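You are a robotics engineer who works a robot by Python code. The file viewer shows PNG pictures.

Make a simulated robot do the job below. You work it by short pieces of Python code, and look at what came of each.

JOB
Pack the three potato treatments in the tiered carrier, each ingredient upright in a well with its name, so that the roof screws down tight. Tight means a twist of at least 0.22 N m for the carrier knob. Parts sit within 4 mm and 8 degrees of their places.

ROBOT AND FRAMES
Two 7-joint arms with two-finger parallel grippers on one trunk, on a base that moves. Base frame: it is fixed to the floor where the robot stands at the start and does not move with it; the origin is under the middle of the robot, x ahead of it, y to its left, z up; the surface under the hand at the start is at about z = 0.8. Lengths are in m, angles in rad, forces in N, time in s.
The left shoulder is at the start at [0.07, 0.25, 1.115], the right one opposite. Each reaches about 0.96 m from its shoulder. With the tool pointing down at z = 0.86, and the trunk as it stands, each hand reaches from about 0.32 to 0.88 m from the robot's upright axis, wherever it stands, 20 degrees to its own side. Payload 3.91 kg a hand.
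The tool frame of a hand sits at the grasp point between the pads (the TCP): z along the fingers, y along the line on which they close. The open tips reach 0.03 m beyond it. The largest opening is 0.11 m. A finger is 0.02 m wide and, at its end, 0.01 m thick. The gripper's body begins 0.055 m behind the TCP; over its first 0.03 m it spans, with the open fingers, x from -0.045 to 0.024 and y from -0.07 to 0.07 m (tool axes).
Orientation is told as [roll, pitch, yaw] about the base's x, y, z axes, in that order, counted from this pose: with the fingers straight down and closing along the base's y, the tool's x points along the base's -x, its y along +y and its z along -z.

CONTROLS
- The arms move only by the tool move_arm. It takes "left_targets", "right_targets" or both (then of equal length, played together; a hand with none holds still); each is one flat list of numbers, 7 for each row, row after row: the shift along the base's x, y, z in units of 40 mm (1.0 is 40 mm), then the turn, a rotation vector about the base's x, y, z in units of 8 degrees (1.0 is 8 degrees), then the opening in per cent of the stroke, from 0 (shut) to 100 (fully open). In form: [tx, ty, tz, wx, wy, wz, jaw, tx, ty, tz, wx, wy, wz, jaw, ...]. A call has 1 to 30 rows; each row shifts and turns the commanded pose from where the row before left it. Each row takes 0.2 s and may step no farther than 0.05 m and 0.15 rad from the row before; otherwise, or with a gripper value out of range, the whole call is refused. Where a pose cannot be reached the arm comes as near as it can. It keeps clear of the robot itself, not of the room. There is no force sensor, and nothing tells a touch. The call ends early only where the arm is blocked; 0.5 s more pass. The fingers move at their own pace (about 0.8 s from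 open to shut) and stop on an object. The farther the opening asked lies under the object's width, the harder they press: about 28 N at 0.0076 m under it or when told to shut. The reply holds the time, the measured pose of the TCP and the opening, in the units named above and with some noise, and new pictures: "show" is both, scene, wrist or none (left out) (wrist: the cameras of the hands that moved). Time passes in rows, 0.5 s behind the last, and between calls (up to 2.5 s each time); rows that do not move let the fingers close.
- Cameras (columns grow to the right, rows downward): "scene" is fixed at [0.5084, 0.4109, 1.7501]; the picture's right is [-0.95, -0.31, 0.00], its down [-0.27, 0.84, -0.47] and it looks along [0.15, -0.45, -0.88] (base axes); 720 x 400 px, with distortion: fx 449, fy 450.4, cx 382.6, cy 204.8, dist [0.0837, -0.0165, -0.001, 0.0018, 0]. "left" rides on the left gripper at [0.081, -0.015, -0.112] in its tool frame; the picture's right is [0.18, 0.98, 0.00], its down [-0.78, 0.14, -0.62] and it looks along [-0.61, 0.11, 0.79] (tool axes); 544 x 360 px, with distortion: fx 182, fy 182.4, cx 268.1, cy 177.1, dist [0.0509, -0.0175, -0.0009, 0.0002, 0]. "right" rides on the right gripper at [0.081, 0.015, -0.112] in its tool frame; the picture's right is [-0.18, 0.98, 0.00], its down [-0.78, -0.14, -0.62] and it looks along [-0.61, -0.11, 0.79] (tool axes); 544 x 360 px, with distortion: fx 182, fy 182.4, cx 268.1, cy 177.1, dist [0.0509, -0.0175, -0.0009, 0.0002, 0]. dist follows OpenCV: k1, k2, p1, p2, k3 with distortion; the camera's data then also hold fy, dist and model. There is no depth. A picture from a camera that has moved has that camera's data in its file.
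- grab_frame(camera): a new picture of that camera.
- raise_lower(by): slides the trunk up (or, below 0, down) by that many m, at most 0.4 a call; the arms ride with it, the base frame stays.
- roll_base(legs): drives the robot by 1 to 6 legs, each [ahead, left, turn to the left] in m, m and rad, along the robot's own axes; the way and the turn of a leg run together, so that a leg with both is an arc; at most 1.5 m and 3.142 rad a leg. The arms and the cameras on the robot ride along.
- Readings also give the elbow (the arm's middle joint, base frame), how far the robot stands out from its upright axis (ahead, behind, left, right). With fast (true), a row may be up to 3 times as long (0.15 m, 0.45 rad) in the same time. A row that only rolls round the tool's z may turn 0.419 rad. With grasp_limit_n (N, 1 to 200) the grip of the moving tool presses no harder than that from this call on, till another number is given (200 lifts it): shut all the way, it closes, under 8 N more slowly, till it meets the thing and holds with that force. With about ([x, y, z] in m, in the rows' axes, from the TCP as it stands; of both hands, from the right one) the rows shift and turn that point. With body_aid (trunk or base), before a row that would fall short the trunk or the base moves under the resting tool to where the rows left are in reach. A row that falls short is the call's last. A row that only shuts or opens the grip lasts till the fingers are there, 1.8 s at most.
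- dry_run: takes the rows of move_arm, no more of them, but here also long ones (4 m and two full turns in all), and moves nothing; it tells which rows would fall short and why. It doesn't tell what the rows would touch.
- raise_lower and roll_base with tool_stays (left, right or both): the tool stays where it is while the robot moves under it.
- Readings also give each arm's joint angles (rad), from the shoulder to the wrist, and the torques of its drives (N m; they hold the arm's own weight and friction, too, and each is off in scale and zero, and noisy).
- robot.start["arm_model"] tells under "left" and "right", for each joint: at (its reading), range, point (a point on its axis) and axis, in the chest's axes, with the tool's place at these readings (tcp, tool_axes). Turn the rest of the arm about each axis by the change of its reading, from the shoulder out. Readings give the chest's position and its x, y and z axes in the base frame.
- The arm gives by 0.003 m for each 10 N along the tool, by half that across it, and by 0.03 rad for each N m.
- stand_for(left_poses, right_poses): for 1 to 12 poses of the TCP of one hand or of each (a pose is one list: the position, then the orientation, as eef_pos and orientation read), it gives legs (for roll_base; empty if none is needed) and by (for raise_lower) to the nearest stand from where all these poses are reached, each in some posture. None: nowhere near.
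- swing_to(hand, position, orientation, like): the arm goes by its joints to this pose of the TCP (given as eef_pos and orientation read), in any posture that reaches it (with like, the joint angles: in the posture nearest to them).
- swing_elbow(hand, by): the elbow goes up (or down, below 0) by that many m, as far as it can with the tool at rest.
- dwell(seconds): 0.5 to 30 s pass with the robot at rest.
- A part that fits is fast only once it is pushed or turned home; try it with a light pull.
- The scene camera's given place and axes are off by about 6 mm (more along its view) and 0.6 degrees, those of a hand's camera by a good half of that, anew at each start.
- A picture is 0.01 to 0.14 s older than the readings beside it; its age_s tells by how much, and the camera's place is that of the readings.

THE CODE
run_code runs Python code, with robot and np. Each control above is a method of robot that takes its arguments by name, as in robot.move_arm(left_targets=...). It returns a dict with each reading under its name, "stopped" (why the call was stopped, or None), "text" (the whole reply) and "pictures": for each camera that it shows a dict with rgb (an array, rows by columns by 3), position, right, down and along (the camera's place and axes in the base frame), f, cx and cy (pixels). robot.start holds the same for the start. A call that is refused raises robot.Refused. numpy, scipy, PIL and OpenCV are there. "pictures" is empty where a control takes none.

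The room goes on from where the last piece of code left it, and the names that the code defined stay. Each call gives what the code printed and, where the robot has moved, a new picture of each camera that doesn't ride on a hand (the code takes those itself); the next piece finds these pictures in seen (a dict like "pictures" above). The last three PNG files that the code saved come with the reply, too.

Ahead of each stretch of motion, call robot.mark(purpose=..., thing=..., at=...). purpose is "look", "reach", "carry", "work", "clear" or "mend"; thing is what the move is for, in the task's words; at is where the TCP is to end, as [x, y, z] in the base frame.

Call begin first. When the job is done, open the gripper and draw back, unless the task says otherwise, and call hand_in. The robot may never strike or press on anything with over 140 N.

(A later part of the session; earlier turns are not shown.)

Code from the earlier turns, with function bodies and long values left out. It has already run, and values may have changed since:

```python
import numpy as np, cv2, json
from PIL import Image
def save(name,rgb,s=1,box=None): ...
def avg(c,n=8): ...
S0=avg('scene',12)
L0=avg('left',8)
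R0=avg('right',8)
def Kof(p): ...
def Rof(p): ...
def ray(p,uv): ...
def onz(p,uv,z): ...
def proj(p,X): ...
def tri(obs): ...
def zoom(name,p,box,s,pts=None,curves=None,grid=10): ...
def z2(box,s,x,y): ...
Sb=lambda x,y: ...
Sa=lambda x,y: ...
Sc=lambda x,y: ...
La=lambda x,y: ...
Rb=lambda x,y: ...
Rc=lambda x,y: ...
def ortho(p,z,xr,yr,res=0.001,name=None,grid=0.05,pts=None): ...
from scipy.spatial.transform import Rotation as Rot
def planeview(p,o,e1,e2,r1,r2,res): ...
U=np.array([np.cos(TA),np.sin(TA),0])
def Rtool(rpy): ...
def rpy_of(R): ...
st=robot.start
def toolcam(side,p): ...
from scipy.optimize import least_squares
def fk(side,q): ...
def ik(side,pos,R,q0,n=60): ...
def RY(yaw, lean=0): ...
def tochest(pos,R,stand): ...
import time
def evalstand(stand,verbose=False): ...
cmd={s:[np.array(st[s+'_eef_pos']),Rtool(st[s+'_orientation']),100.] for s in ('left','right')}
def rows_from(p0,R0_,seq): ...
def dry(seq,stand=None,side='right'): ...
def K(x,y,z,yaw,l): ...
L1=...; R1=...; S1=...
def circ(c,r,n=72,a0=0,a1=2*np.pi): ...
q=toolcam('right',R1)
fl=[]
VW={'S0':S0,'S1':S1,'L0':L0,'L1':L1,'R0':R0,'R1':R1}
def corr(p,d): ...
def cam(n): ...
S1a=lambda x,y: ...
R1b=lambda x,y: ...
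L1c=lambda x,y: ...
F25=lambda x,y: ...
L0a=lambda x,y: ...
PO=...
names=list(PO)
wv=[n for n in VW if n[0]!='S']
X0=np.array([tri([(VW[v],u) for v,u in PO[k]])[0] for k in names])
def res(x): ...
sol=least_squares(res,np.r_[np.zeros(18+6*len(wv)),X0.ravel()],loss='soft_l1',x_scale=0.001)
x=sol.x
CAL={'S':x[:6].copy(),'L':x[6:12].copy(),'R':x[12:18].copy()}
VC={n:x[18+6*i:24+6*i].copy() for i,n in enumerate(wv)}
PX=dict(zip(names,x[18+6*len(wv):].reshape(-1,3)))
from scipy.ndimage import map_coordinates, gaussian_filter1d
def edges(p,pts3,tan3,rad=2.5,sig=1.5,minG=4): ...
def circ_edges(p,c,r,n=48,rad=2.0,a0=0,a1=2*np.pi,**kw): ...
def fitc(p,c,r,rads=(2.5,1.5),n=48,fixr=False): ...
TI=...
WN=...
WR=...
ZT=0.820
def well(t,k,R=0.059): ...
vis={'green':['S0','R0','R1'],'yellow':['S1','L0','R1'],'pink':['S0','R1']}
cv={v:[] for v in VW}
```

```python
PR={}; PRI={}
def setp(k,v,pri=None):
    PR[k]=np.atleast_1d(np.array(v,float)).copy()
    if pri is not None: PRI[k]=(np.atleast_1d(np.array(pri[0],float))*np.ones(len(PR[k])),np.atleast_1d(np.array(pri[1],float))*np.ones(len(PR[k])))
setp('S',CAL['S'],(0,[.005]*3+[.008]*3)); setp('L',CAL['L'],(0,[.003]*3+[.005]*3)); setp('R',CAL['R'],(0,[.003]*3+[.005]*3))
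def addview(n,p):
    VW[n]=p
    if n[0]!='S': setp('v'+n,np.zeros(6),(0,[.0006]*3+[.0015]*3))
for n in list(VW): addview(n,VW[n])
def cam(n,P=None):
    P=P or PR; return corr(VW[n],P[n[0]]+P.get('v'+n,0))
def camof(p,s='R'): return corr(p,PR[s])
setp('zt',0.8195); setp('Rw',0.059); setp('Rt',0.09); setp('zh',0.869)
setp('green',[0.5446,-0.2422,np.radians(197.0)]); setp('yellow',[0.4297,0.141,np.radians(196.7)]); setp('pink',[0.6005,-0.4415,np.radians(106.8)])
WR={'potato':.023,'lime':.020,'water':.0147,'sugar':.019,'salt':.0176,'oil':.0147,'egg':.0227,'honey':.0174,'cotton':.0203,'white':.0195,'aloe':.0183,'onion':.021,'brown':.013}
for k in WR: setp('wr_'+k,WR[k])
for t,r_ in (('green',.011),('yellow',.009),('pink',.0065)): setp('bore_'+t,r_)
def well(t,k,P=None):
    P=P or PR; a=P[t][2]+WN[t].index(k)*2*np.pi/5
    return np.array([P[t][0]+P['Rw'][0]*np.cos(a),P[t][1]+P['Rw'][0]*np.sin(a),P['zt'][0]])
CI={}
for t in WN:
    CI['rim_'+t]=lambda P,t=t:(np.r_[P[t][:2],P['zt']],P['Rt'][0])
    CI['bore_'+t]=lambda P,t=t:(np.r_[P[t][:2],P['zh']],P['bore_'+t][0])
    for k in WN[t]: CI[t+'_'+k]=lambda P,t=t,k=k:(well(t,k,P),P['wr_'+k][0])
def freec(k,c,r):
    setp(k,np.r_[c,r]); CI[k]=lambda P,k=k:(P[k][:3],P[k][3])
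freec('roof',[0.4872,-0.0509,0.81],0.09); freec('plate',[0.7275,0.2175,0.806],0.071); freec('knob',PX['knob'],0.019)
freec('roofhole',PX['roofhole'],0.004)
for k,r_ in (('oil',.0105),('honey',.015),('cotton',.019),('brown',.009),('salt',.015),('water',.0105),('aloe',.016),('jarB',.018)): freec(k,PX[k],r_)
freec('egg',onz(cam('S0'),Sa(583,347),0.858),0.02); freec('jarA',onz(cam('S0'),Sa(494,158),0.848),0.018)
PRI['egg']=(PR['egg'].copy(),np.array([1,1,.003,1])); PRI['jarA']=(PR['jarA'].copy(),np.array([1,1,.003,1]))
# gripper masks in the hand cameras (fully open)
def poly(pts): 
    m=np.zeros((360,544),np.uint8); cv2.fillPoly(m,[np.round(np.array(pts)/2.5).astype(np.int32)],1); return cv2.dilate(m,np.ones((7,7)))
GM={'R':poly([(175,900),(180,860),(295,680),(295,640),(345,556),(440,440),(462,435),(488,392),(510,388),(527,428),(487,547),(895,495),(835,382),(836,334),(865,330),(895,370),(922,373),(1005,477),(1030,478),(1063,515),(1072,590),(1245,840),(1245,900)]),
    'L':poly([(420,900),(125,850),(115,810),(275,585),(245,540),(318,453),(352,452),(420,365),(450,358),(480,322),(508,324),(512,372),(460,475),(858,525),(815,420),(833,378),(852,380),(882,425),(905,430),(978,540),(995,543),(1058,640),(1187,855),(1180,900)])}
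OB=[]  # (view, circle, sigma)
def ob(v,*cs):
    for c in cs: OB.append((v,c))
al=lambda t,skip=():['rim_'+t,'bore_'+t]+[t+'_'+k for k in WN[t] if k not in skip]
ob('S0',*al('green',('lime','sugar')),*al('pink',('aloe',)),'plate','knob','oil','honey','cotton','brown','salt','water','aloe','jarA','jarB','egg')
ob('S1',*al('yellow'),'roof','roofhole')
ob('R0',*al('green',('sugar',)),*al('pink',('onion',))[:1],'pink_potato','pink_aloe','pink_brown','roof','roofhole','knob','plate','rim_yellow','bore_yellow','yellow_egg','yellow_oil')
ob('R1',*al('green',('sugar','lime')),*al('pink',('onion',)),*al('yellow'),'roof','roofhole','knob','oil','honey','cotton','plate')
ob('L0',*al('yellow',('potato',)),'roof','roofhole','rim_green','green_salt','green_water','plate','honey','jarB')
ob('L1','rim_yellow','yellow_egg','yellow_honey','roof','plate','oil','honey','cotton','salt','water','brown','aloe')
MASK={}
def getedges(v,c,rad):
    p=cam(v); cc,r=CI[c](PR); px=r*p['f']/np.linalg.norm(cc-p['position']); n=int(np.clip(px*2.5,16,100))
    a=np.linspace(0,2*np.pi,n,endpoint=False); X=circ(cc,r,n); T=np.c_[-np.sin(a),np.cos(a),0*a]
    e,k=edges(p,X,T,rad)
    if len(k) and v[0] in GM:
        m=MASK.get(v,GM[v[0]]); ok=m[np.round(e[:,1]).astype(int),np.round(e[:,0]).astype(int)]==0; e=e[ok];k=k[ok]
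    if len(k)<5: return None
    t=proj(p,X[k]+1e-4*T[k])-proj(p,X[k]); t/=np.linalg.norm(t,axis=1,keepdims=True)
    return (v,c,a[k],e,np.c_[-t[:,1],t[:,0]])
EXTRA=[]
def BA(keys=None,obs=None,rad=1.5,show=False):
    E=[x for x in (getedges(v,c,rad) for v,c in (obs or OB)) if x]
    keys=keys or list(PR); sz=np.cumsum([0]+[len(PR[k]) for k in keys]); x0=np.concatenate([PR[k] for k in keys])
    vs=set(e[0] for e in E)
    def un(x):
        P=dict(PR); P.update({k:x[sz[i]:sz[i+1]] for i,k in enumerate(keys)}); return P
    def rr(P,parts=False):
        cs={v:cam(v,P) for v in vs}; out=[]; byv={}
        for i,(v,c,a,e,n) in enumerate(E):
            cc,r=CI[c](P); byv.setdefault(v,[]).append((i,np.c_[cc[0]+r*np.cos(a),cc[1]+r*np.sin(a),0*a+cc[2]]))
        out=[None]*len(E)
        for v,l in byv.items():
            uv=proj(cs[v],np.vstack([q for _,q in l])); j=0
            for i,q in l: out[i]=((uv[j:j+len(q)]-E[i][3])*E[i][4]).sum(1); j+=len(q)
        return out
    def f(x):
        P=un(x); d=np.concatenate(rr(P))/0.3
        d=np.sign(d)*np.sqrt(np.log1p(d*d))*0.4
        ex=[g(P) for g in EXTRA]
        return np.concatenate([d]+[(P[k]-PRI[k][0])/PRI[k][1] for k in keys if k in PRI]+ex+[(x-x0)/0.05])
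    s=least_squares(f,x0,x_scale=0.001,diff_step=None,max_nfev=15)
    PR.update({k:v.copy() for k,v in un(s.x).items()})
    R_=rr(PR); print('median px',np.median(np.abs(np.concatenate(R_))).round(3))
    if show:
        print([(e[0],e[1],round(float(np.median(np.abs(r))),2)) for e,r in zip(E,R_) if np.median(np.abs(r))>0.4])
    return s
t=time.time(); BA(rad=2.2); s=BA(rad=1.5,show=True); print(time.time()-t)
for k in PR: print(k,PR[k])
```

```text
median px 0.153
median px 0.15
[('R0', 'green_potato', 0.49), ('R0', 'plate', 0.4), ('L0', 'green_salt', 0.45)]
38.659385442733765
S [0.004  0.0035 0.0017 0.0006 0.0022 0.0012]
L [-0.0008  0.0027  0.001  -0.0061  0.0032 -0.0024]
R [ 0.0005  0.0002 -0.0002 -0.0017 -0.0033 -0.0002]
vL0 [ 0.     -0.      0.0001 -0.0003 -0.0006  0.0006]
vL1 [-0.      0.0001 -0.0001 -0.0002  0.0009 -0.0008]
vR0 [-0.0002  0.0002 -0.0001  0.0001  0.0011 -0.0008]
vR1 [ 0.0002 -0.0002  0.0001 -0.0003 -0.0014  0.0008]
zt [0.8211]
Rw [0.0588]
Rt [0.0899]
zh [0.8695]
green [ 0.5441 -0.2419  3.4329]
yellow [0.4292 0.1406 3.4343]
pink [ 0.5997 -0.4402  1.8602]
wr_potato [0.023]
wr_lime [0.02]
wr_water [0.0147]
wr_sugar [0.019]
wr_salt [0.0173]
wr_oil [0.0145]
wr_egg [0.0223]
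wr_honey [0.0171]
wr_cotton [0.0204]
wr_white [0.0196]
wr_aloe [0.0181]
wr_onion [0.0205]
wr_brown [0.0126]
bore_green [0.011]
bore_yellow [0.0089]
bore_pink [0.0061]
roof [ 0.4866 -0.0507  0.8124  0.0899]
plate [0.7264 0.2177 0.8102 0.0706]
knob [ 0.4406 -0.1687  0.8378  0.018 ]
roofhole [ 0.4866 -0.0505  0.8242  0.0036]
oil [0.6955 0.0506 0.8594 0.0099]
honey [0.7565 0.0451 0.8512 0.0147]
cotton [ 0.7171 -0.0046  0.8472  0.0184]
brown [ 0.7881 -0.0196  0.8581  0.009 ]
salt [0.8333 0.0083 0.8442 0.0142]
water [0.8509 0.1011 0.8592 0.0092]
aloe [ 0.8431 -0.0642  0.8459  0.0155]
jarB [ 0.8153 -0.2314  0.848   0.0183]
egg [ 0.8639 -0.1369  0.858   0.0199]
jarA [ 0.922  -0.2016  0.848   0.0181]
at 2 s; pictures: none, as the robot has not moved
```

```python
ZF=0.806; ZW=0.812
# objects: centre xy, bottom z, profile [(h0,h1,r)] or ellipsoid (r, half height)
OBJ={}
def cyl(k,xy,prof): OBJ[k]=dict(p=np.array([xy[0],xy[1],ZF]),prof=prof,r=max(q[2] for q in prof),h=max(q[1] for q in prof))
def ell(k,xy,r,hh):
    hs=np.linspace(0,2*hh,9); prof=[(hs[i],hs[i+1],r*np.sqrt(1-(min(abs(hs[i]-hh),abs(hs[i+1]-hh))/hh)**2)) for i in range(8)]
    cyl(k,xy,prof); OBJ[k]['ell']=hh
cyl('oil',PR['oil'],[(0,.042,.0135),(.042,.054,.0105)]); cyl('water',PR['water'],[(0,.042,.0135),(.042,.054,.0105)]); cyl('brown',PR['brown'],[(0,.042,.0115),(.042,.053,.0095)])
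cyl('cotton',PR['cotton'],[(0,.041,.0193)]); cyl('honey',PR['honey'],[(0,.045,.016)]); cyl('salt',PR['salt'],[(0,.04,.016)]); cyl('aloe',PR['aloe'],[(0,.04,.017)])
cyl('egg',PR['egg'],[(0,.052,.021)]); cyl('jarA',PR['jarA'],[(0,.042,.019)]); cyl('jarB',PR['jarB'],[(0,.042,.019)])
for k,r_,hh in (('pot1',.0215,.025),('pot2',.0215,.025),('pot3',.0215,.025),('lime',.0185,.021),('onion',.02,.021)):
    X,_=tri([(cam(v),u) for v,u in PO[k]]); print(k,X); ell(k,X,r_,hh)
for t in WN: cyl('tier_'+t,PR[t],[(0,.015,.09),(0,.064,.017)])
cyl('knob',PR['knob'],[(0,.032,.018)]); cyl('roof',PR['roof'],[(0,.006,.09),(0,.018,.015)])
cyl('post',[.7275,.217],[(0,.004,.071),(0,.064,.011),(0,.128,.009),(0,.192,.006),(0,.224,.004)])
def box(x,y,z,d=0.004):
    g=[np.linspace(a,b,max(2,int(np.ceil((b-a)/d))+1)) for a,b in (x,y,z)]
    G=np.stack(np.meshgrid(*g),-1).reshape(-1,3)
    on=np.zeros(len(G),bool)
    for i,(a,b) in enumerate((x,y,z)): on|=(G[:,i]==a)|(G[:,i]==b)
    return G[on]
BODY=np.vstack([box((-.024,.024),(-.07,.07),(-.125,-.055),.008),box((-.045,-.024),(-.04,.04),(-.125,-.07),.008),box((-.05,.05),(-.05,.05),(-.25,-.125),.015),box((.07,.115),(-.005,.035),(-.145,-.10),.008)])
def hand(w):
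    L=[BODY]
    for s in (-1,1):
        for (t0,z) in ((.01,(0.0,.03)),(.015,(-.055,0.002))):
            b=box((-.01,.01),(w/2,w/2+t0),z,0.003); b[:,1]*=s; L.append(b)
    return np.vstack(L)
def dist(W,o):
    d=W-o['p']; rr=np.hypot(d[:,0],d[:,1]); best=9
    for h0,h1,r in o['prof']:
        a=rr-r; b=np.maximum(h0-d[:,2],d[:,2]-h1)
        best=min(best,np.min(np.where((a>0)|(b>0),np.hypot(np.maximum(a,0),np.maximum(b,0)),np.maximum(a,b))))
    return best
def clear(p,R,w,skip=(),objs=None):
    W=hand(w)@R.T+p; out={'wall':0.92-(W@U).max()}
    for k,o in (objs or OBJ).items():
        if k in skip or np.hypot(*(o['p'][:2]-p[:2]))>0.35: continue
        out[k]=dist(W,o)
    k=min(out,key=out.get); return round(out[k]*1000,1),k
SG=0.022
def hg(k): return OBJ[k].get('ell',0.026)
def gpose(k,base,yaw,lean):
    R=RY(yaw,lean); return np.array(base)+[0,0,hg(k)]-SG*R[:,2],R
def scan(k,base,lean,extra=0.014,skip=(),yaws=range(-70,61,10)):
    return ' '.join('%d:%.0f%s'%(y,*(lambda c:(c[0],c[1][:3] if c[0]<8 else ''))(clear(*gpose(k,base,y,lean),2*OBJ[k]['r']+extra,(k,)+tuple(skip)))) for y in yaws)
for k in OBJ:
    if k[:4] in('tier','knob','roof','post'): continue
    print(k,scan(k,OBJ[k]['p'],0))
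def smoothpath(p0,R0_,way,step=0.04,rstep=0.13,blend=0.04,ease=True):
    """way: [(pos,R,jaw)], corners rounded; returns dense rows"""
    pts=[np.array(p0,float)]+[np.array(w[0],float) for w in way]; Rs=[R0_]+[w[1] for w in way]
    S=[]; n=len(pts)
    L=[np.linalg.norm(pts[i+1]-pts[i]) for i in range(n-1)]
    def lin(s):
        i=min(int(s),n-2); return pts[i]+(pts[i+1]-pts[i])*(s-i)
    ss=np.linspace(0,n-1,200*(n-1)+1); Pp=np.array([lin(s) for s in ss])
    for i in range(1,n-1):
        if min(L[i-1],L[i])<1e-6: continue
        b=min(blend,0.5*L[i-1],0.5*L[i]); a0=i-b/L[i-1]; a1=i+b/L[i]
        A,B,C=lin(a0),pts[i],lin(a1); m=(ss>=a0)&(ss<=a1)
        t=np.where(ss[m]<i,0.5*(ss[m]-a0)/(i-a0),0.5+0.5*(ss[m]-i)/(a1-i))[:,None]
        Pp[m]=(1-t)**2*A+2*t*(1-t)*B+t*t*C
    from scipy.spatial.transform import Slerp
    RR=Slerp(np.arange(n),Rot.from_matrix(Rs))(ss)
    dp=np.linalg.norm(np.diff(Pp,axis=0),axis=1); dr=(RR[1:]*RR[:-1].inv()).magnitude()
    c=np.r_[0,np.cumsum(np.maximum(dp/step,dr/rstep)+1e-9)]; T=c[-1]
    if ease and T>1.2:
        N=int(np.ceil(T+1.1)); v=np.ones(N); v[0]=0.5; v[-1]=0.4
    else: N=max(1,int(np.ceil(T))); v=np.ones(N)
    cc=np.cumsum(v)/v.sum()*T; idx=np.clip(np.searchsorted(c,cc-1e-9),0,len(ss)-1); idx[-1]=len(ss)-1
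    return [(Pp[i],RR[int(i)].as_matrix(),way[min(int(np.ceil(ss[i]-1e-9))-1,n-2)][2]) for i in idx]
cmd['right']=[np.array([0.4912,-0.0309,1.0888]),Rtool([0,0.001,0.351]),100.]
cmd['left']=[np.array([0.4161,0.3979,1.1136]),Rtool([0.001,0.001,0.351]),100.]
LOG=[]; LAST={}
def run(seq,side='right',quiet=False,**kw):
    for i in range(0,len(seq),30):
        part=seq[i:i+30]
        r=robot.move_arm(**{side+'_targets':rows_from(cmd[side][0],cmd[side][1],part)},show='none',**kw)
        cmd[side]=[np.array(part[-1][0]),part[-1][1],part[-1][2]]; LAST.clear(); LAST.update(r)
        pe=np.array(r[side+'_eef_pos']); Re=Rtool(r[side+'_orientation']); dr=Rot.from_matrix(Re@cmd[side][1].T).as_rotvec()
        LOG.append((side,cmd[side][0].copy(),cmd[side][1].copy(),pe,Re,r[side+'_gripper_width'],r[side+'_joint angles'],r[side+'_joint torques']))
        if not quiet: print('t',r['time'],'rows',len(part),'pos',pe,'err mm',np.round((pe-cmd[side][0])*1000,1),'rot mrad',np.round(dr*1000,0),'w',r[side+'_gripper_width'],'q',r[side+'_joint angles'])
        if r['stopped']: print('STOPPED',r['stopped'],r['text']); raise RuntimeError('stopped')
    return r
def plan(way,side='right',**kw): return smoothpath(cmd[side][0],cmd[side][1],way,**kw)
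def dryseq(seq,side='right'): return robot.dry_run(**{side+'_targets':rows_from(cmd[side][0],cmd[side][1],seq[:30])})['text']
J=lambda w:float(np.clip(w/0.11*100,0,100))
```

```text
pot1 [ 0.9081 -0.0554  0.8303]
pot2 [0.8913 0.0144 0.8278]
pot3 [0.8068 0.0699 0.8293]
lime [ 0.7982 -0.1606  0.8245]
onion [ 0.7799 -0.0865  0.8264]
oil -70:10 -60:13 -50:18 -40:23 -30:18 -20:12 -10:8 0:6cot 10:6cot 20:7cot 30:6cot 40:6cot 50:7cot 60:10
water -70:0pot -60:2pot -50:2pot -40:0pot -30:1pot -20:4pot -10:8pot 0:13 10:17 20:21 30:16 40:10 50:7wal 60:5wal
brown -70:6sal -60:7sal -50:7sal -40:6sal -30:7sal -20:10 -10:14 0:18 10:17 20:18 30:20 40:20 50:20 60:19
cotton -70:11 -60:6hon -50:5hon -40:6hon -30:6hon -20:6hon -10:9 0:6oil 10:5oil 20:6oil 30:6oil 40:6oil 50:9 60:15
honey -70:1pot -60:1pot -50:0pot -40:1pot -30:4pot -20:7cot -10:9 0:13 10:19 20:22 30:23 40:20 50:15 60:11
salt -70:2pot -60:3pot -50:5bro -40:5bro -30:7bro -20:12 -10:14 0:10 10:9 20:11 30:10 40:10 50:11 60:7pot
aloe -70:7pot -60:8 -50:12 -40:14 -30:18 -20:20 -10:16 0:14 10:15 20:16 30:14 40:16 50:18 60:14
egg -70:13 -60:12 -50:12 -40:15 -30:20 -20:23 -10:18 0:16 10:16 20:17 30:16 40:18 50:22 60:24
jarA -70:24 -60:21 -50:21 -40:23 -30:24 -20:25 -10:28 0:33 10:28 20:25 30:24 40:25 50:24 60:24
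jarB -70:46 -60:42 -50:37 -40:31 -30:25 -20:21 -10:18 0:17 10:18 20:18 30:17 40:18 50:22 60:26
pot1 -70:-5wal -60:-8wal -50:-8wal -40:-6wal -30:-5wal -20:-4wal -10:-1wal 0:4wal 10:10 20:9 30:6wal 40:0wal 50:-3wal 60:-5wal
pot2 -70:-9wal -60:-12wal -50:-12wal -40:-10wal -30:-8wal -20:-8wal -10:-5wal 0:-0wal 10:7wal 20:9 30:2wal 40:-4wal 50:-7wal 60:-8wal
pot3 -70:-1wat -60:-0wat -50:-0wat -40:-1wat -30:3wat -20:8wat -10:14 0:10 10:8 20:9 30:9 40:8 50:11 60:17
lime -70:8 -60:7egg -50:8egg -40:11 -30:16 -20:17 -10:14 0:12 10:13 20:13 30:12 40:14 50:19 60:23
onion -70:8 -60:7alo -50:8alo -40:12 -30:14 -20:13 -10:14 0:13 10:13 20:16 30:18 40:20 50:24 60:24
at 2 s; pictures: none, as the robot has not moved
```

```python
for t in WN:
    for k in WN[t]:
        kk={'potato':'pot3','sugar':'jarA','white':'jarB'}.get(k,k); b=well(t,k); b[2]=ZW
        print(t,k,scan(kk,b,0,0.012,yaws=range(-70,71,10)))
g,Rg=gpose('salt',OBJ['salt']['p'],15,0)
hov=g+[0,0,0.048]
seq=plan([(hov+[-0.03,0,0.035],Rg,J(0.05)),(hov,Rg,J(0.05))])
print(len(seq),dryseq(seq),g)
robot.mark(purpose='reach',thing='salt',at=[float(v) for v in g])
run(seq)
addview('R2',avg('right',5)); p=cam('R2')
zoom('a.png',p,(0,0,544,260),3,curves=[proj(p,circ(*CI[k](PR),24)) for k in ('salt','honey','brown','aloe','cotton','oil','water','egg')])
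print(VW['R2']['position'])
```

```text
green potato -70:-1tie -60:-2tie -50:1tie -40:6tie -30:8 -20:8 -10:8 0:8 10:8 20:8 30:8 40:8 50:8 60:8 70:8
green lime -70:4tie -60:4tie -50:4tie -40:4tie -30:4tie -20:2tie -10:2tie 0:2tie 10:1tie 20:2tie 30:4tie 40:4tie 50:4tie 60:4tie 70:4tie
green water -70:9 -60:9 -50:9 -40:9 -30:9 -20:9 -10:9 0:9 10:9 20:9 30:9 40:9 50:6tie 60:6tie 70:7tie
green sugar -70:7tie -60:2tie -50:1tie -40:2tie -30:1tie -20:1tie -10:4tie 0:9 10:9 20:9 30:9 40:9 50:9 60:9 70:9
green salt -70:9 -60:9 -50:9 -40:9 -30:9 -20:9 -10:9 0:9 10:5tie 20:4tie 30:5tie 40:5tie 50:4tie 60:5tie 70:9
yellow potato -70:-1tie -60:-2tie -50:0tie -40:6tie -30:8 -20:8 -10:8 0:8 10:8 20:8 30:8 40:8 50:8 60:8 70:8
yellow oil -70:9 -60:9 -50:9 -40:9 -30:8 -20:6tie -10:7tie 0:7tie 10:6tie 20:6tie 30:9 40:9 50:9 60:9 70:9
yellow egg -70:9 -60:9 -50:9 -40:9 -30:9 -20:9 -10:9 0:9 10:9 20:9 30:9 40:5tie 50:-0tie 60:-1tie 70:-0tie
yellow honey -70:8 -60:4tie -50:4tie -40:5tie -30:4tie -20:4tie -10:6tie 0:9 10:9 20:9 30:9 40:9 50:9 60:9 70:9
yellow cotton -70:9 -60:9 -50:9 -40:9 -30:9 -20:9 -10:9 0:8tie 10:3tie 20:0tie 30:1tie 40:1tie 50:0tie 60:3tie 70:8
pink potato -70:8 -60:8 -50:8 -40:8 -30:8 -20:8 -10:2tie 0:-2tie 10:-1tie 20:-1tie 30:-2tie 40:1tie 50:6tie 60:8 70:8
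pink white -70:2tie -60:6tie -50:9 -40:9 -30:9 -20:9 -10:9 0:9 10:9 20:9 30:9 40:9 50:9 60:5tie 70:1tie
pink aloe -70:9 -60:9 -50:7tie -40:3tie -30:3tie -20:4tie -10:3tie 0:3tie 10:6tie 20:9 30:9 40:9 50:9 60:9 70:9
pink onion -70:4tie -60:4tie -50:4tie -40:4tie -30:4tie -20:4tie -10:4tie 0:4tie 10:4tie 20:4tie 30:1tie 40:-0tie 50:1tie 60:0tie 70:-0tie
pink brown -70:8tie -60:9 -50:9 -40:8tie -30:9 -20:9 -10:9 0:9 10:9 20:9 30:9 40:9 50:9 60:9 70:9
11 every row is in reach [0.8333 0.0083 0.854 ]
t 4.9 rows 11 pos [0.8324 0.0107 0.9017] err mm [-0.9  2.4 -0.3] rot mrad [0. 3. 2.] w 0.0497 q [1.506, 0.532, -1.477, 0.93, -1.651, 1.583, -2.662]
[0.7494 0.0032 1.0138]
at 5 s; pictures: scene, a.png
```

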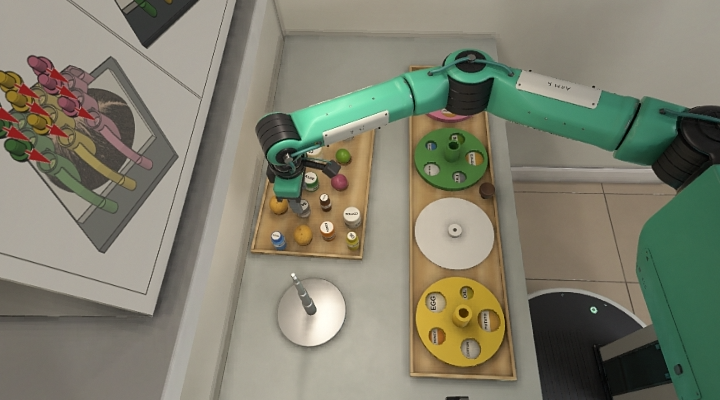

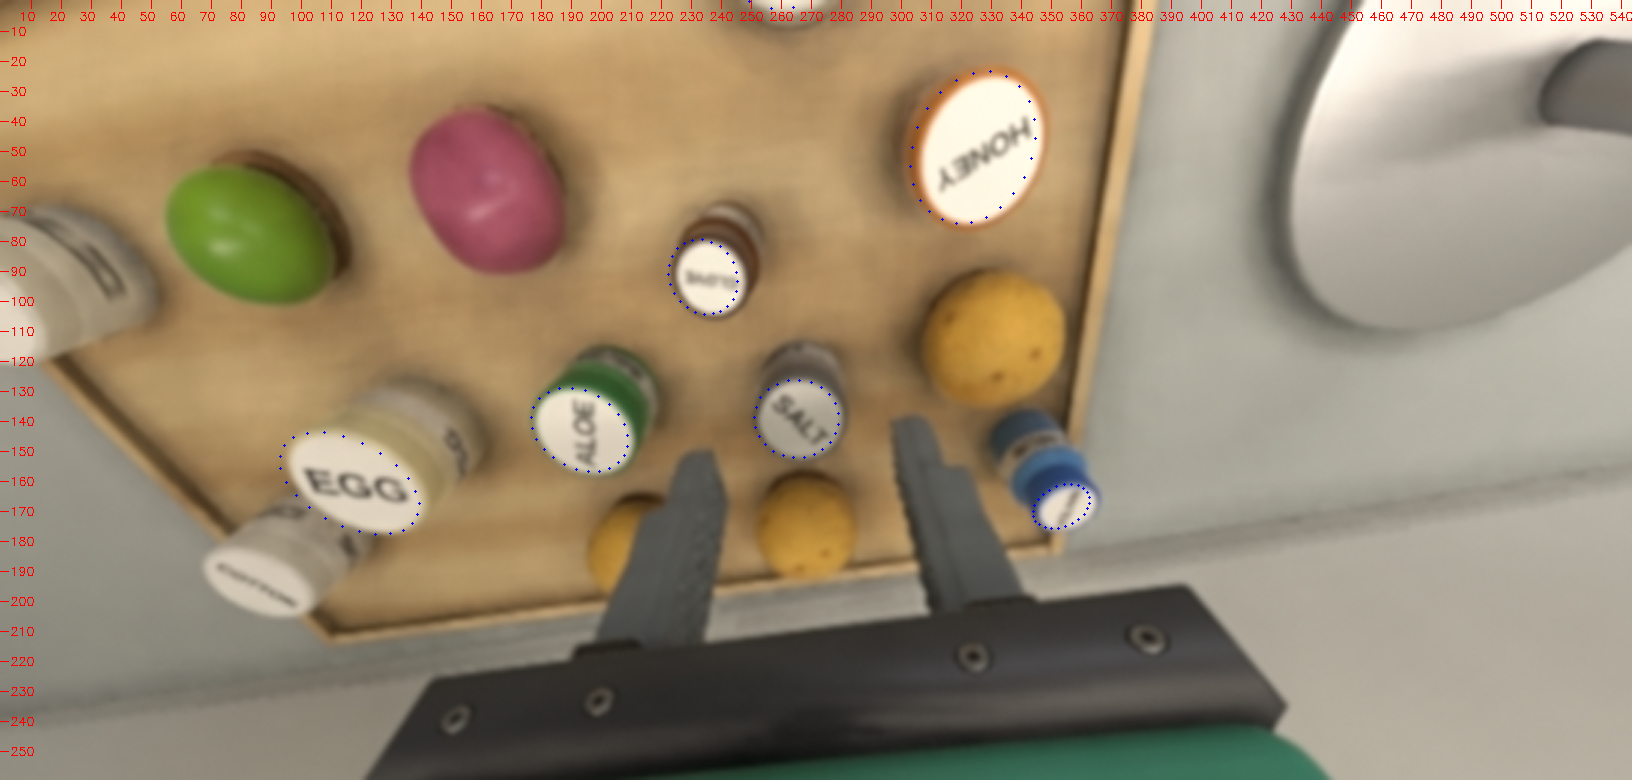

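```python
addview('S2',avg('scene',10))
def patch(v,c,h=0.028,res=0.0002): 
    p=cam(v) if isinstance(v,str) else v
    return ortho(p,c[2],(c[0]-h,c[0]+h-1e-9),(c[1]-h,c[1]+h-1e-9),res)
def mosaic(rows,name):
    w=max(len(r) for r in rows); z=np.zeros_like(rows[0][0])
    Image.fromarray(np.vstack([np.hstack([cv2.resize(x,z.shape[1::-1]) for x in r]+[z]*(w-len(r))) for r in rows])).save(name)
wf=lambda t,k:well(t,k)-[0,0,0.008]
mosaic([[patch('R2',PR['jarA'][:3]),patch('S0',PR['jarA'][:3]),patch('S0',PR['jarB'][:3]),patch('L0',PR['jarB'][:3]),patch('S0',PR['cotton'][:3]),patch('L1',PR['cotton'][:3])],
 [patch(v,wf('green','sugar')) for v in ('S0','R0','R1','L0')]+[patch(v,wf('yellow','cotton')) for v in ('S2','R1')],
 [patch(v,wf('pink','white')) for v in ('S0','R0','R1')]+[patch(v,wf('pink','brown')) for v in ('S0','R1')]+[patch('R2',PR['brown'][:3])]],'a.png')
def fmask(w):
    q=toolcam('right',R1); m=np.zeros((360,544),np.uint8)
    for s in (-1,1):
        for t0,z in ((.01,(0,.03)),(.015,(-.055,.002))):
            b=box((-.01,.01),(w/2,w/2+t0),z,0.01); b[:,1]*=s
            cv2.fillConvexPoly(m,cv2.convexHull(np.round(proj(q,b)+[1.5,2]).astype(np.int32)),1)
    cv2.fillPoly(m,[np.array([(70,360),(70,340),(140,225),(400,192),(430,235),(500,340),(500,360)])],1)
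    return cv2.dilate(m,np.ones((7,7)))
MASK['R2']=fmask(0.05)
ob('R2','salt','honey','brown','aloe','water','egg','jarA','plate')
PRI.pop('egg');PRI.pop('jarA')
BA(rad=2.5); BA(rad=1.5,show=True)
for k in ['S','L','R','vR0','vR1','vR2','zt','zh','green','yellow','pink','plate','salt','honey','brown','aloe','water','egg','jarA','jarB','cotton','oil']: print(k,PR[k])
```

```text
median px 0.163
median px 0.167
[('R0', 'green_potato', 0.43), ('R0', 'plate', 0.47), ('L0', 'green_salt', 0.45)]
S [0.0032 0.0043 0.0005 0.0005 0.0026 0.0027]
L [-0.0004  0.0023  0.0008 -0.0042  0.0017 -0.0016]
R [ 0.0004  0.0004  0.0002 -0.0014 -0.0042  0.0013]
vR0 [-0.0001  0.0002 -0.      0.0004  0.001  -0.0013]
vR1 [ 0.0004 -0.0002  0.     -0.0003 -0.0016  0.0004]
vR2 [-0.0002 -0.0001  0.     -0.0003  0.0003  0.001 ]
zt [0.8202]
zh [0.8688]
green [ 0.5452 -0.2418  3.4347]
yellow [0.4295 0.1412 3.4358]
pink [ 0.6012 -0.4404  1.8612]
plate [0.7272 0.2191 0.81   0.0709]
salt [0.834  0.0095 0.8435 0.0141]
honey [0.7569 0.0454 0.8508 0.0156]
brown [ 0.7885 -0.0179  0.8585  0.0087]
aloe [ 0.8442 -0.0629  0.8457  0.0157]
water [0.8512 0.1027 0.8592 0.0092]
egg [ 0.8661 -0.1373  0.8551  0.0198]
jarA [ 0.9232 -0.1998  0.8482  0.0184]
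jarB [ 0.8166 -0.2304  0.8479  0.0183]
cotton [ 0.7181 -0.0038  0.8463  0.0185]
oil [0.6964 0.0516 0.8587 0.0099]
at 5 s; pictures: a.png
```

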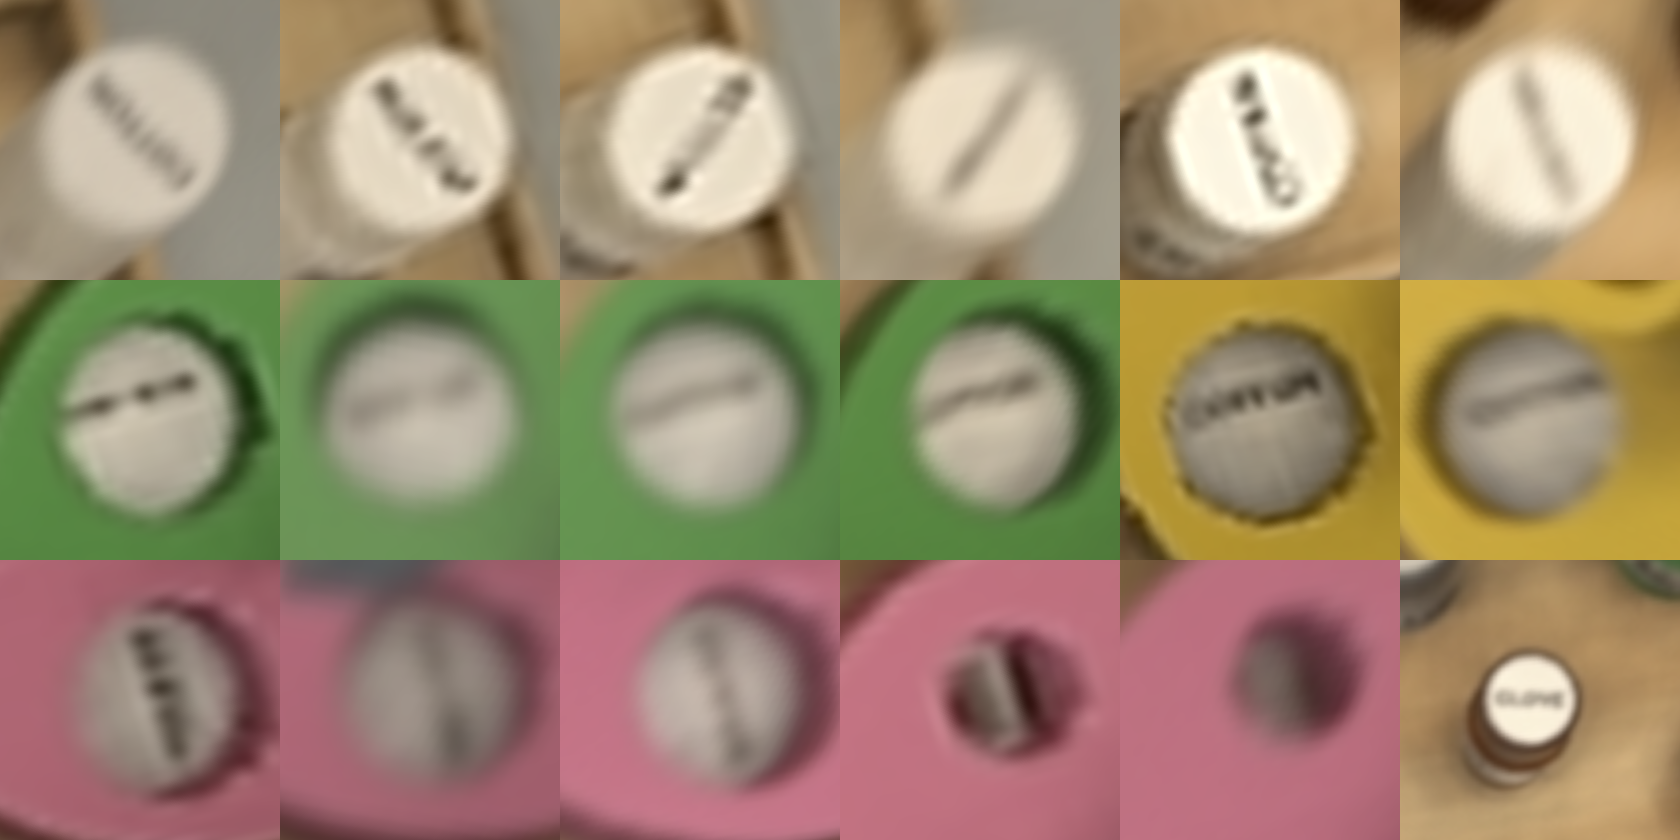

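```python
# nominal mount of the right camera from reading/picture pairs
prs=[(np.array(st['right_eef_pos']),Rtool(st['right_orientation']),VW['R0']),(np.array([0.4912,-0.0309,1.0888]),Rtool([0,0.001,0.352]),VW['R1']),(LOG[-1][3],LOG[-1][4],VW['R2'])]
for t_,R_,p in prs: print((p['position']-t_)@R_, Rot.from_matrix(Rof(p)@R_).as_rotvec())
MP=np.array([0.0813,0.0147,-0.1118]); MR=Rot.from_matrix([Rof(p)@R_ for t_,R_,p in prs]).mean().as_matrix(); print(MR)
def tcam(P=None,v='R1'):
    q=dict(VW[v]) if isinstance(v,str) else dict(v); q['position']=MP; q['right'],q['down'],q['along']=MR
    return corr(q,(P or PR)['R'])
def toolpose(c):   # tool pose from a corrected camera
    q=tcam(); R=Rof(c).T@Rof(q); return c['position']-R@q['position'],R
setp('fg',[0.01,0.01,0.03,0.0],([0.01,0.01,0.03,0],[0.0005,0.0007,0.0012,0.0004]))
def flines(P,w):
    hx,th,tz,dw=P['fg']; L=[]
    for s in (-1,1):
        y=s*(w/2+dw)
        L+=[([-hx,y,-0.025],[-hx,y,tz-0.005],14),([hx,y+s*th,0.008],[hx,y+s*th,tz-0.006],6),([hx,y+s*0.002,tz],[hx,y+s*0.007,tz],4)]
        if w>0.06: L+=[([-hx*0.7,y,tz],[hx*0.7,y,tz],6)]
    X=np.vstack([np.linspace(a,b,n) for a,b,n in L]); T=np.vstack([np.tile(np.subtract(b,a)/np.linalg.norm(np.subtract(b,a)),(n,1)) for a,b,n in L])
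    return X,T
FE=[]
def fing_extract(lst,rad):
    FE.clear()
    for v,w in lst:
        q=tcam(v=v); X,T=flines(PR,w); e,k=edges(q,X,T,rad,sig=3)
        t=proj(q,X[k]+1e-4*T[k])-proj(q,X[k]); t/=np.linalg.norm(t,axis=1,keepdims=True)
        FE.append((v,w,k,e,np.c_[-t[:,1],t[:,0]]))
def fres(P):
    q=tcam(P); d=np.concatenate([((proj(q,flines(P,w)[0][k])-e)*n).sum(1) for v,w,k,e,n in FE])/0.3
    return np.sign(d)*np.sqrt(np.log1p(d*d))*0.5
FL=[('R0',.1101),('R1',.1101),('R2',.0499)]
EXTRA[:]=[fres]
for rad in (4,2):
    fing_extract(FL,rad); BA(rad=1.5)
for k in ['S','L','R','fg','vR0','vR1','vR2','zt','zh','green','yellow','pink','plate','salt']: print(k,PR[k])
tp,tR=toolpose(cam('R2')); print(tp,tp-cmd['right'][0],Rot.from_matrix(tR@cmd['right'][1].T).as_rotvec())
zoom('a.png',VW['R1'],(140,115,420,235),5,curves=[proj(tcam(),flines(PR,.1101)[0])])
zoom('b.png',VW['R2'],(180,105,360,225),8,curves=[proj(tcam(),flines(PR,.0499)[0]),proj(cam('R2'),circ(*CI['salt'](PR),24))])
p=cam('S2'); zoom('c.png',p,(255,150,345,240),10,curves=[proj(p,flines(PR,.0499)[0]@tR.T+tp)])
```

```text
[ 0.0816  0.0146 -0.1115] [ 0.4851  0.5745 -1.6784]
[ 0.0812  0.0147 -0.1114] [ 0.4804  0.577  -1.6826]
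[ 0.0824  0.0145 -0.1118] [ 0.4836  0.5802 -1.6781]
[[-0.1793  0.9838 -0.0011]
 [-0.7753 -0.142  -0.6154]
 [-0.6056 -0.1095  0.7882]]
median px 0.172
median px 0.177
S [0.0029 0.0041 0.0028 0.0008 0.0017 0.0019]
L [-0.0012  0.0013  0.0022 -0.0048  0.0024 -0.0025]
R [-0.0007 -0.0012  0.0017 -0.0009 -0.0037  0.    ]
fg [0.0094 0.0093 0.0293 0.0006]
vR0 [-0.0001  0.0003 -0.      0.0005  0.0008 -0.0011]
vR1 [ 0.0005 -0.0001 -0.0001 -0.0004 -0.0016  0.0007]
vR2 [-0.0003 -0.      0.     -0.0001  0.0005  0.001 ]
zt [0.8182]
zh [0.8668]
green [ 0.5448 -0.2429  3.4334]
yellow [0.4295 0.1403 3.4348]
pink [ 0.6005 -0.4414  1.8597]
plate [0.7272 0.2178 0.8082 0.071 ]
salt [0.8337 0.0083 0.8417 0.0141]
[0.8317 0.0098 0.9019] [-0.0016  0.0015 -0.0001] [-0.0021  0.0006  0.0033]
at 5 s; pictures: a.png, b.png, c.png
```

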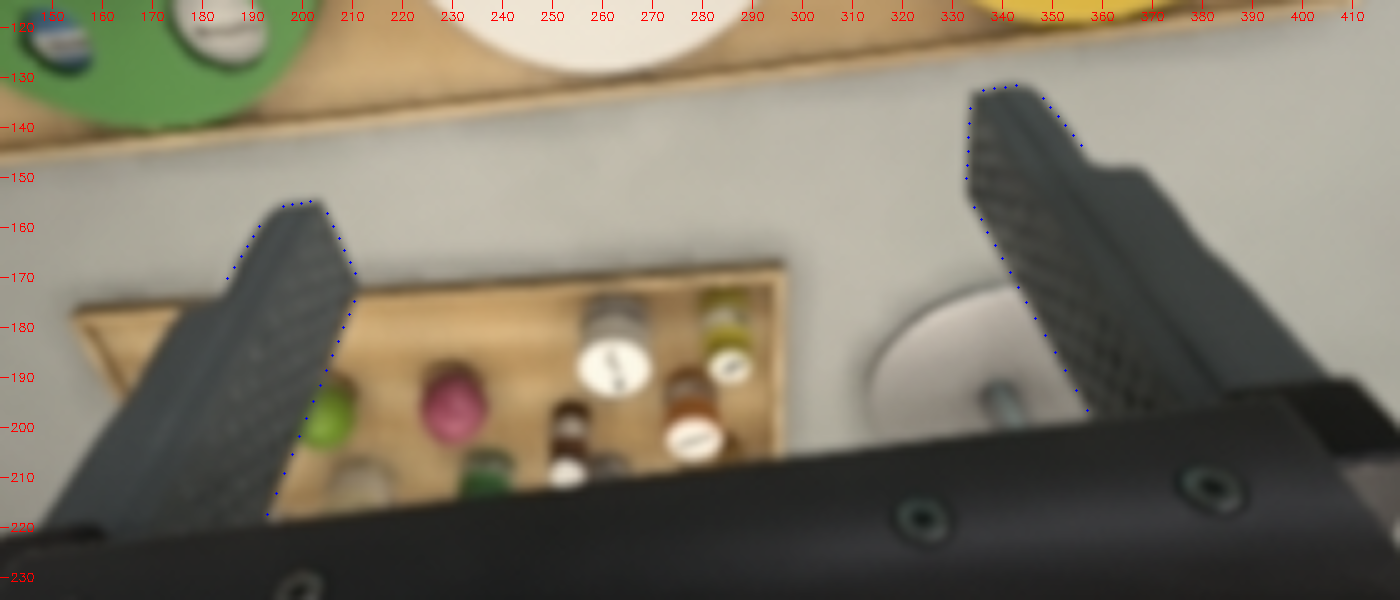

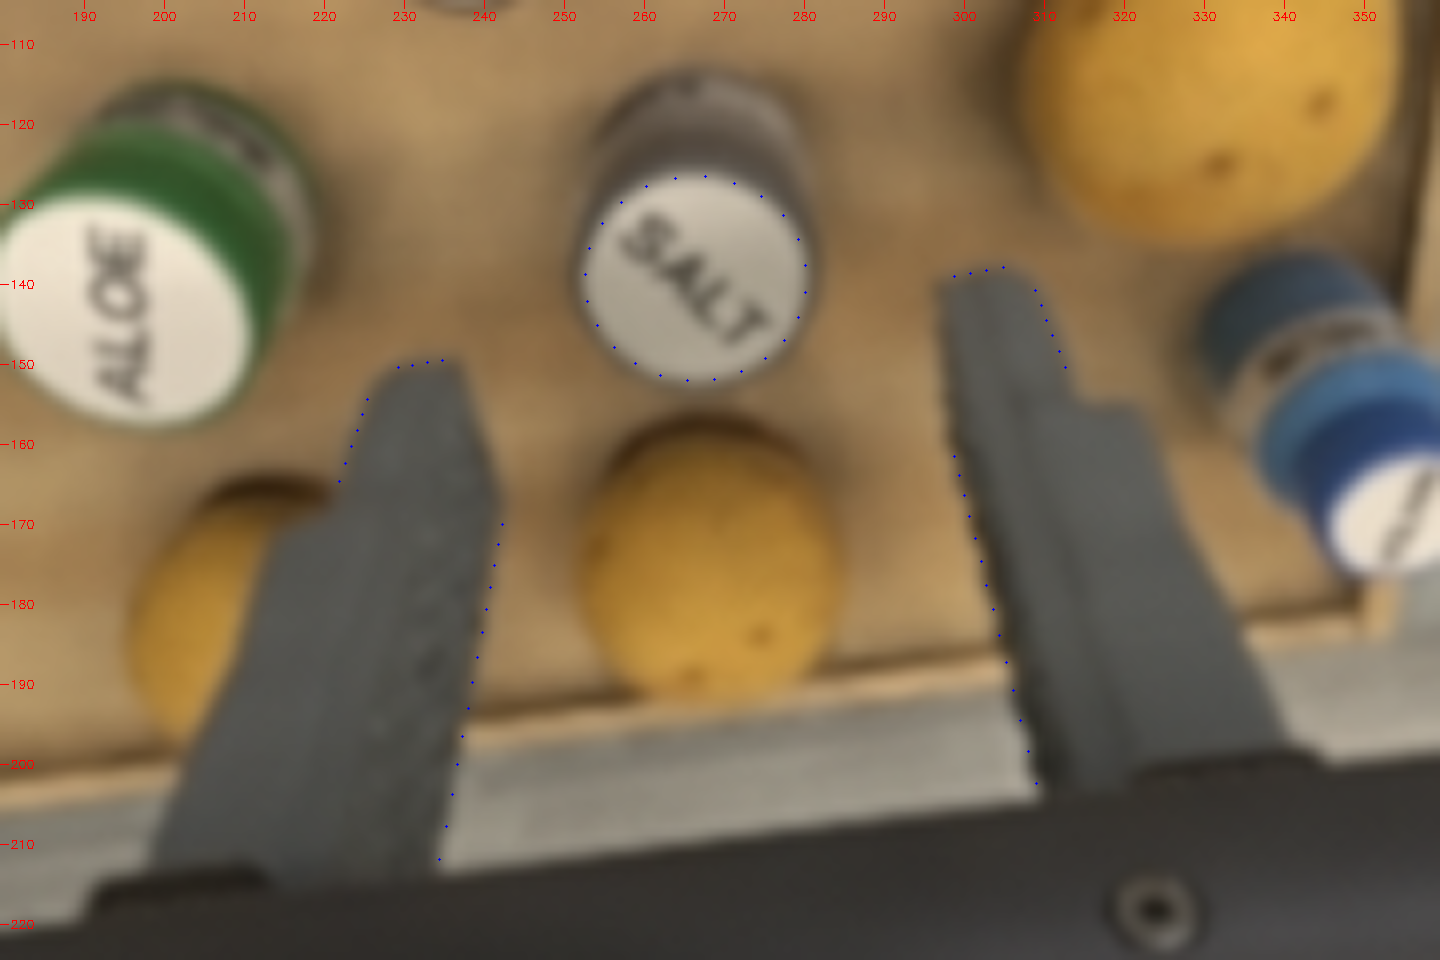

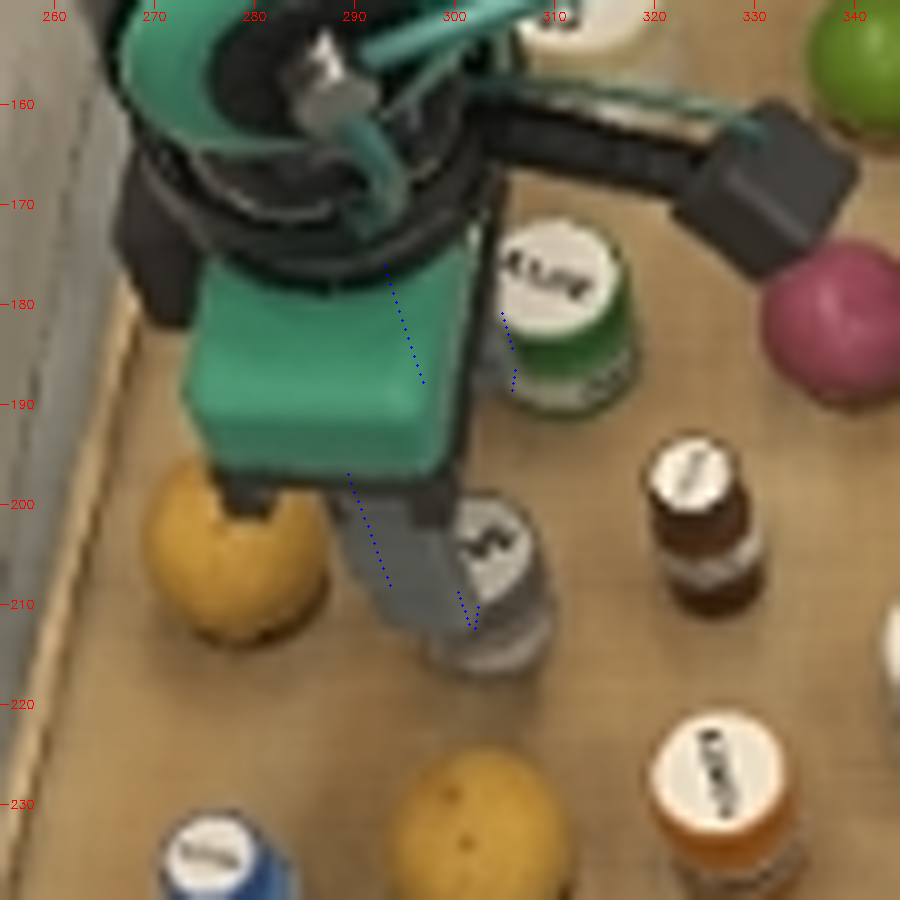

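```python
ZF=0.804; ZW=0.810
def syncobj():
    for k in OBJ:
        kk=k[5:] if k.startswith('tier_') else k
        if OBJ[k].get('placed'): continue
        OBJ[k]['p'][2]=ZF
        if kk in PR and kk!='post': OBJ[k]['p'][:2]=PR[kk][:2]
syncobj()
def off_from(c):
    tp,tR=toolpose(c); return tp-cmd['right'][0]
off=off_from(cam('R2'))
g,Rg=gpose('salt',OBJ['salt']['p'],15,0)
seq=plan([(g-off,Rg,J(0.05))],step=0.02)
seq+=[(g-off,Rg,0)]
run(seq,grasp_limit_n=12)
addview('R3',avg('right',4)); MASK['R3']=fmask(LAST['right_gripper_width'])
ob('R3','brown','aloe','water','egg','jarA')
BA(keys=['vR3'],obs=[o for o in OB if o[0]=='R3'],rad=2.5);BA(keys=['vR3'],obs=[o for o in OB if o[0]=='R3'],rad=1.5)
p=cam('R3'); tp,tR=toolpose(p); print(PR['vR3'],tp,tp-cmd['right'][0])
c,r_,e,n=fitc(p,PR['salt'][:3],PR['salt'][3]); print(c,r_,e,n,'in tool',(c-tp)@tR)
zoom('a.png',p,(100,0,440,240),4.5,curves=[proj(p,circ(c,r_,24)),proj(p,circ([c[0],c[1],ZF],0.016,24))]+[proj(p,circ(*CI[k](PR),24)) for k in ('brown','aloe','water','egg')])
```

```text
t 7.6 rows 5 pos [0.8335 0.0081 0.853 ] err mm [-1.8  1.4  0.9] rot mrad [ 1.  2. -4.] w 0.0309 q [1.443, 0.52, -1.489, 0.899, -1.669, 1.513, -2.674]
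median px 0.211
median px 0.248
[-0.0002 -0.0008 -0.     -0.0009  0.0007 -0.0009] [0.8335 0.0082 0.8536] [-0.0019  0.0014  0.0015]
[0.834  0.0082 0.8417] 0.014164652117605338 0.1638803639006682 48 in tool [-0.0005 -0.0002  0.0119]
at 8 s; pictures: scene, a.png
```

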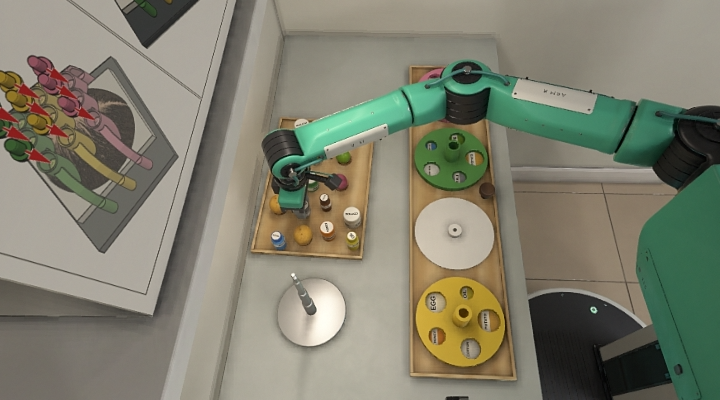

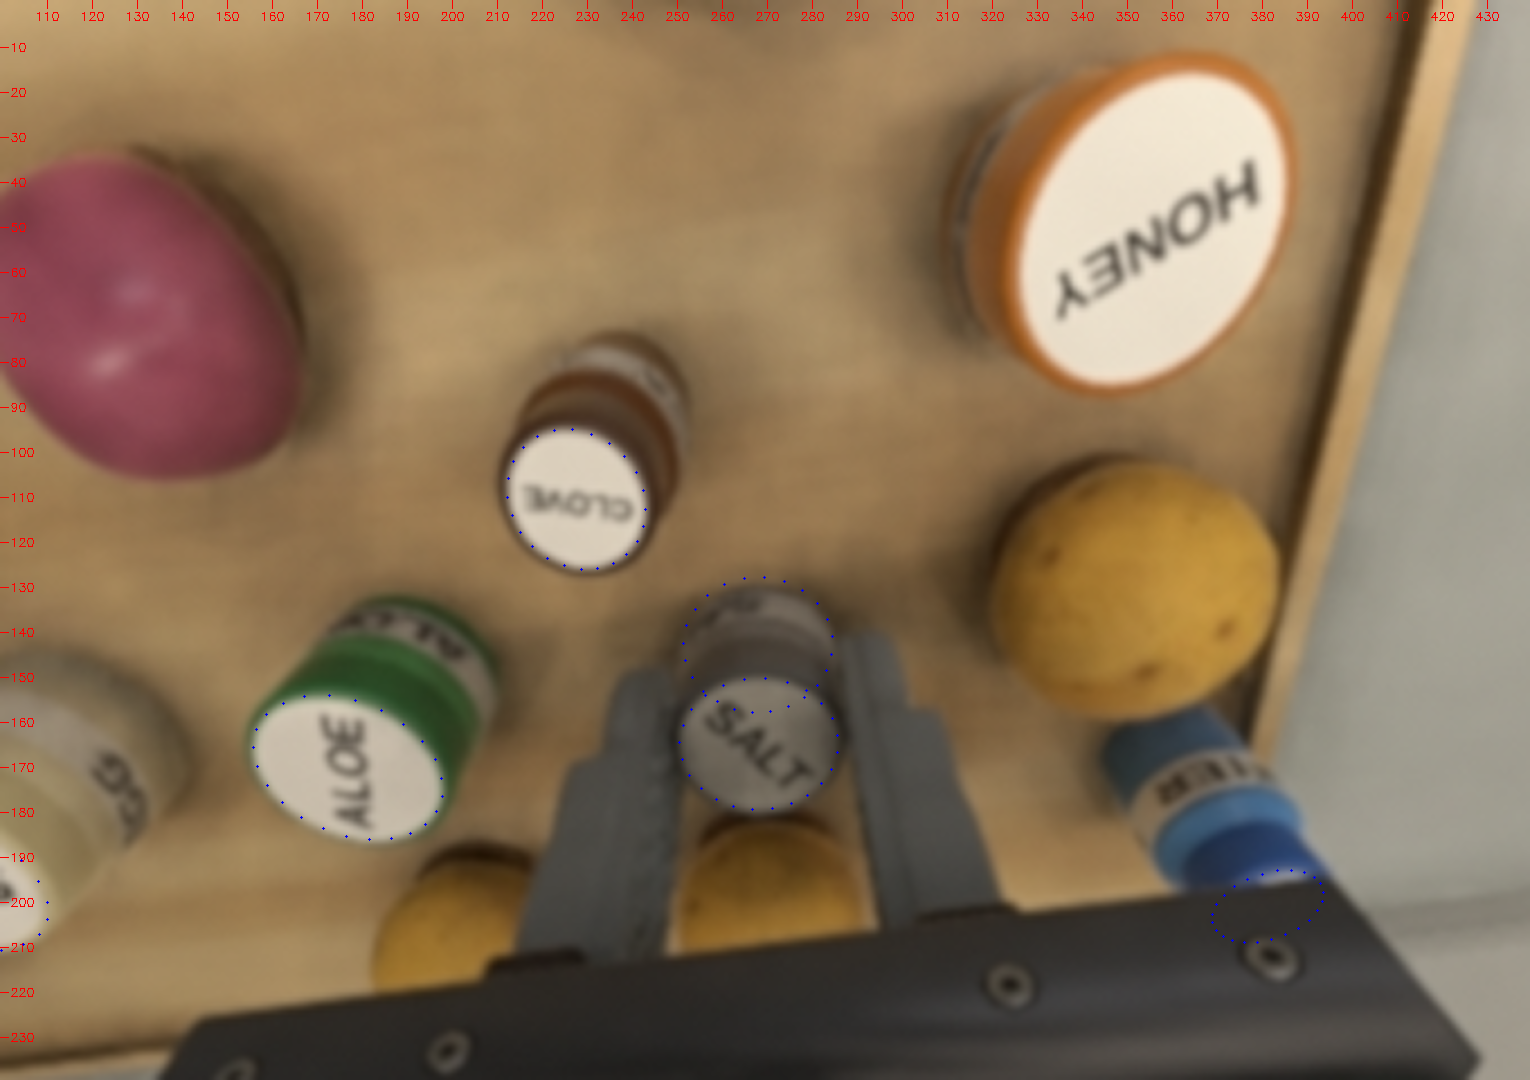

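```python
HELD=dict(k='salt',b=(np.array([c[0],c[1],ZF])-tp)@tR,top=(c-tp)@tR,r=r_,w=LAST['right_gripper_width'])
OFF=np.array([-0.0015,0.001,0.0005])
def carry(t,wn,yaw,lean,zc=0.888,gap=0.012,via=None):
    Rw=RY(yaw,lean); wv=well(t,wn); p0=cmd['right'][0]
    tgt=wv+[0,0,gap]-Rw@HELD['b']-OFF
    up=p0+[0,0,zc-ZF]; above=tgt.copy(); above[2]=tgt[2]+zc-(wv[2]+gap)
    way=[(up,cmd['right'][1],0)]+(via or [])+[(above,Rw,0),(tgt,Rw,0)]
    seq=plan(way,blend=0.025); d=dryseq(seq); print(len(seq),d)
    assert d.startswith('every')
    robot.mark(purpose='carry',thing=HELD.get('name',HELD['k']),at=[float(v) for v in tgt-[0,0,gap+0.008]])
    run(seq)
carry('green','salt',-35,0)
addview('R4',avg('right',5)); p=cam('R4')
zoom('a.png',p,(0,0,544,260),3,curves=[proj(p,circ(*CI[k](PR),36)) for k in al('green')+['roof','roofhole','knob']]+[proj(tcam(),circ(HELD['top'],HELD['r'],24))])
```

```text
14 every row is in reach
t 11.0 rows 14 pos [ 0.5121 -0.194   0.8785] err mm [-0.2  0.9 -0.8] rot mrad [-1. -1.  3.] w 0.0309 q [1.347, 1.454, -1.475, 2.264, -1.677, 1.489, -1.37]
at 11 s; pictures: scene, a.png
```

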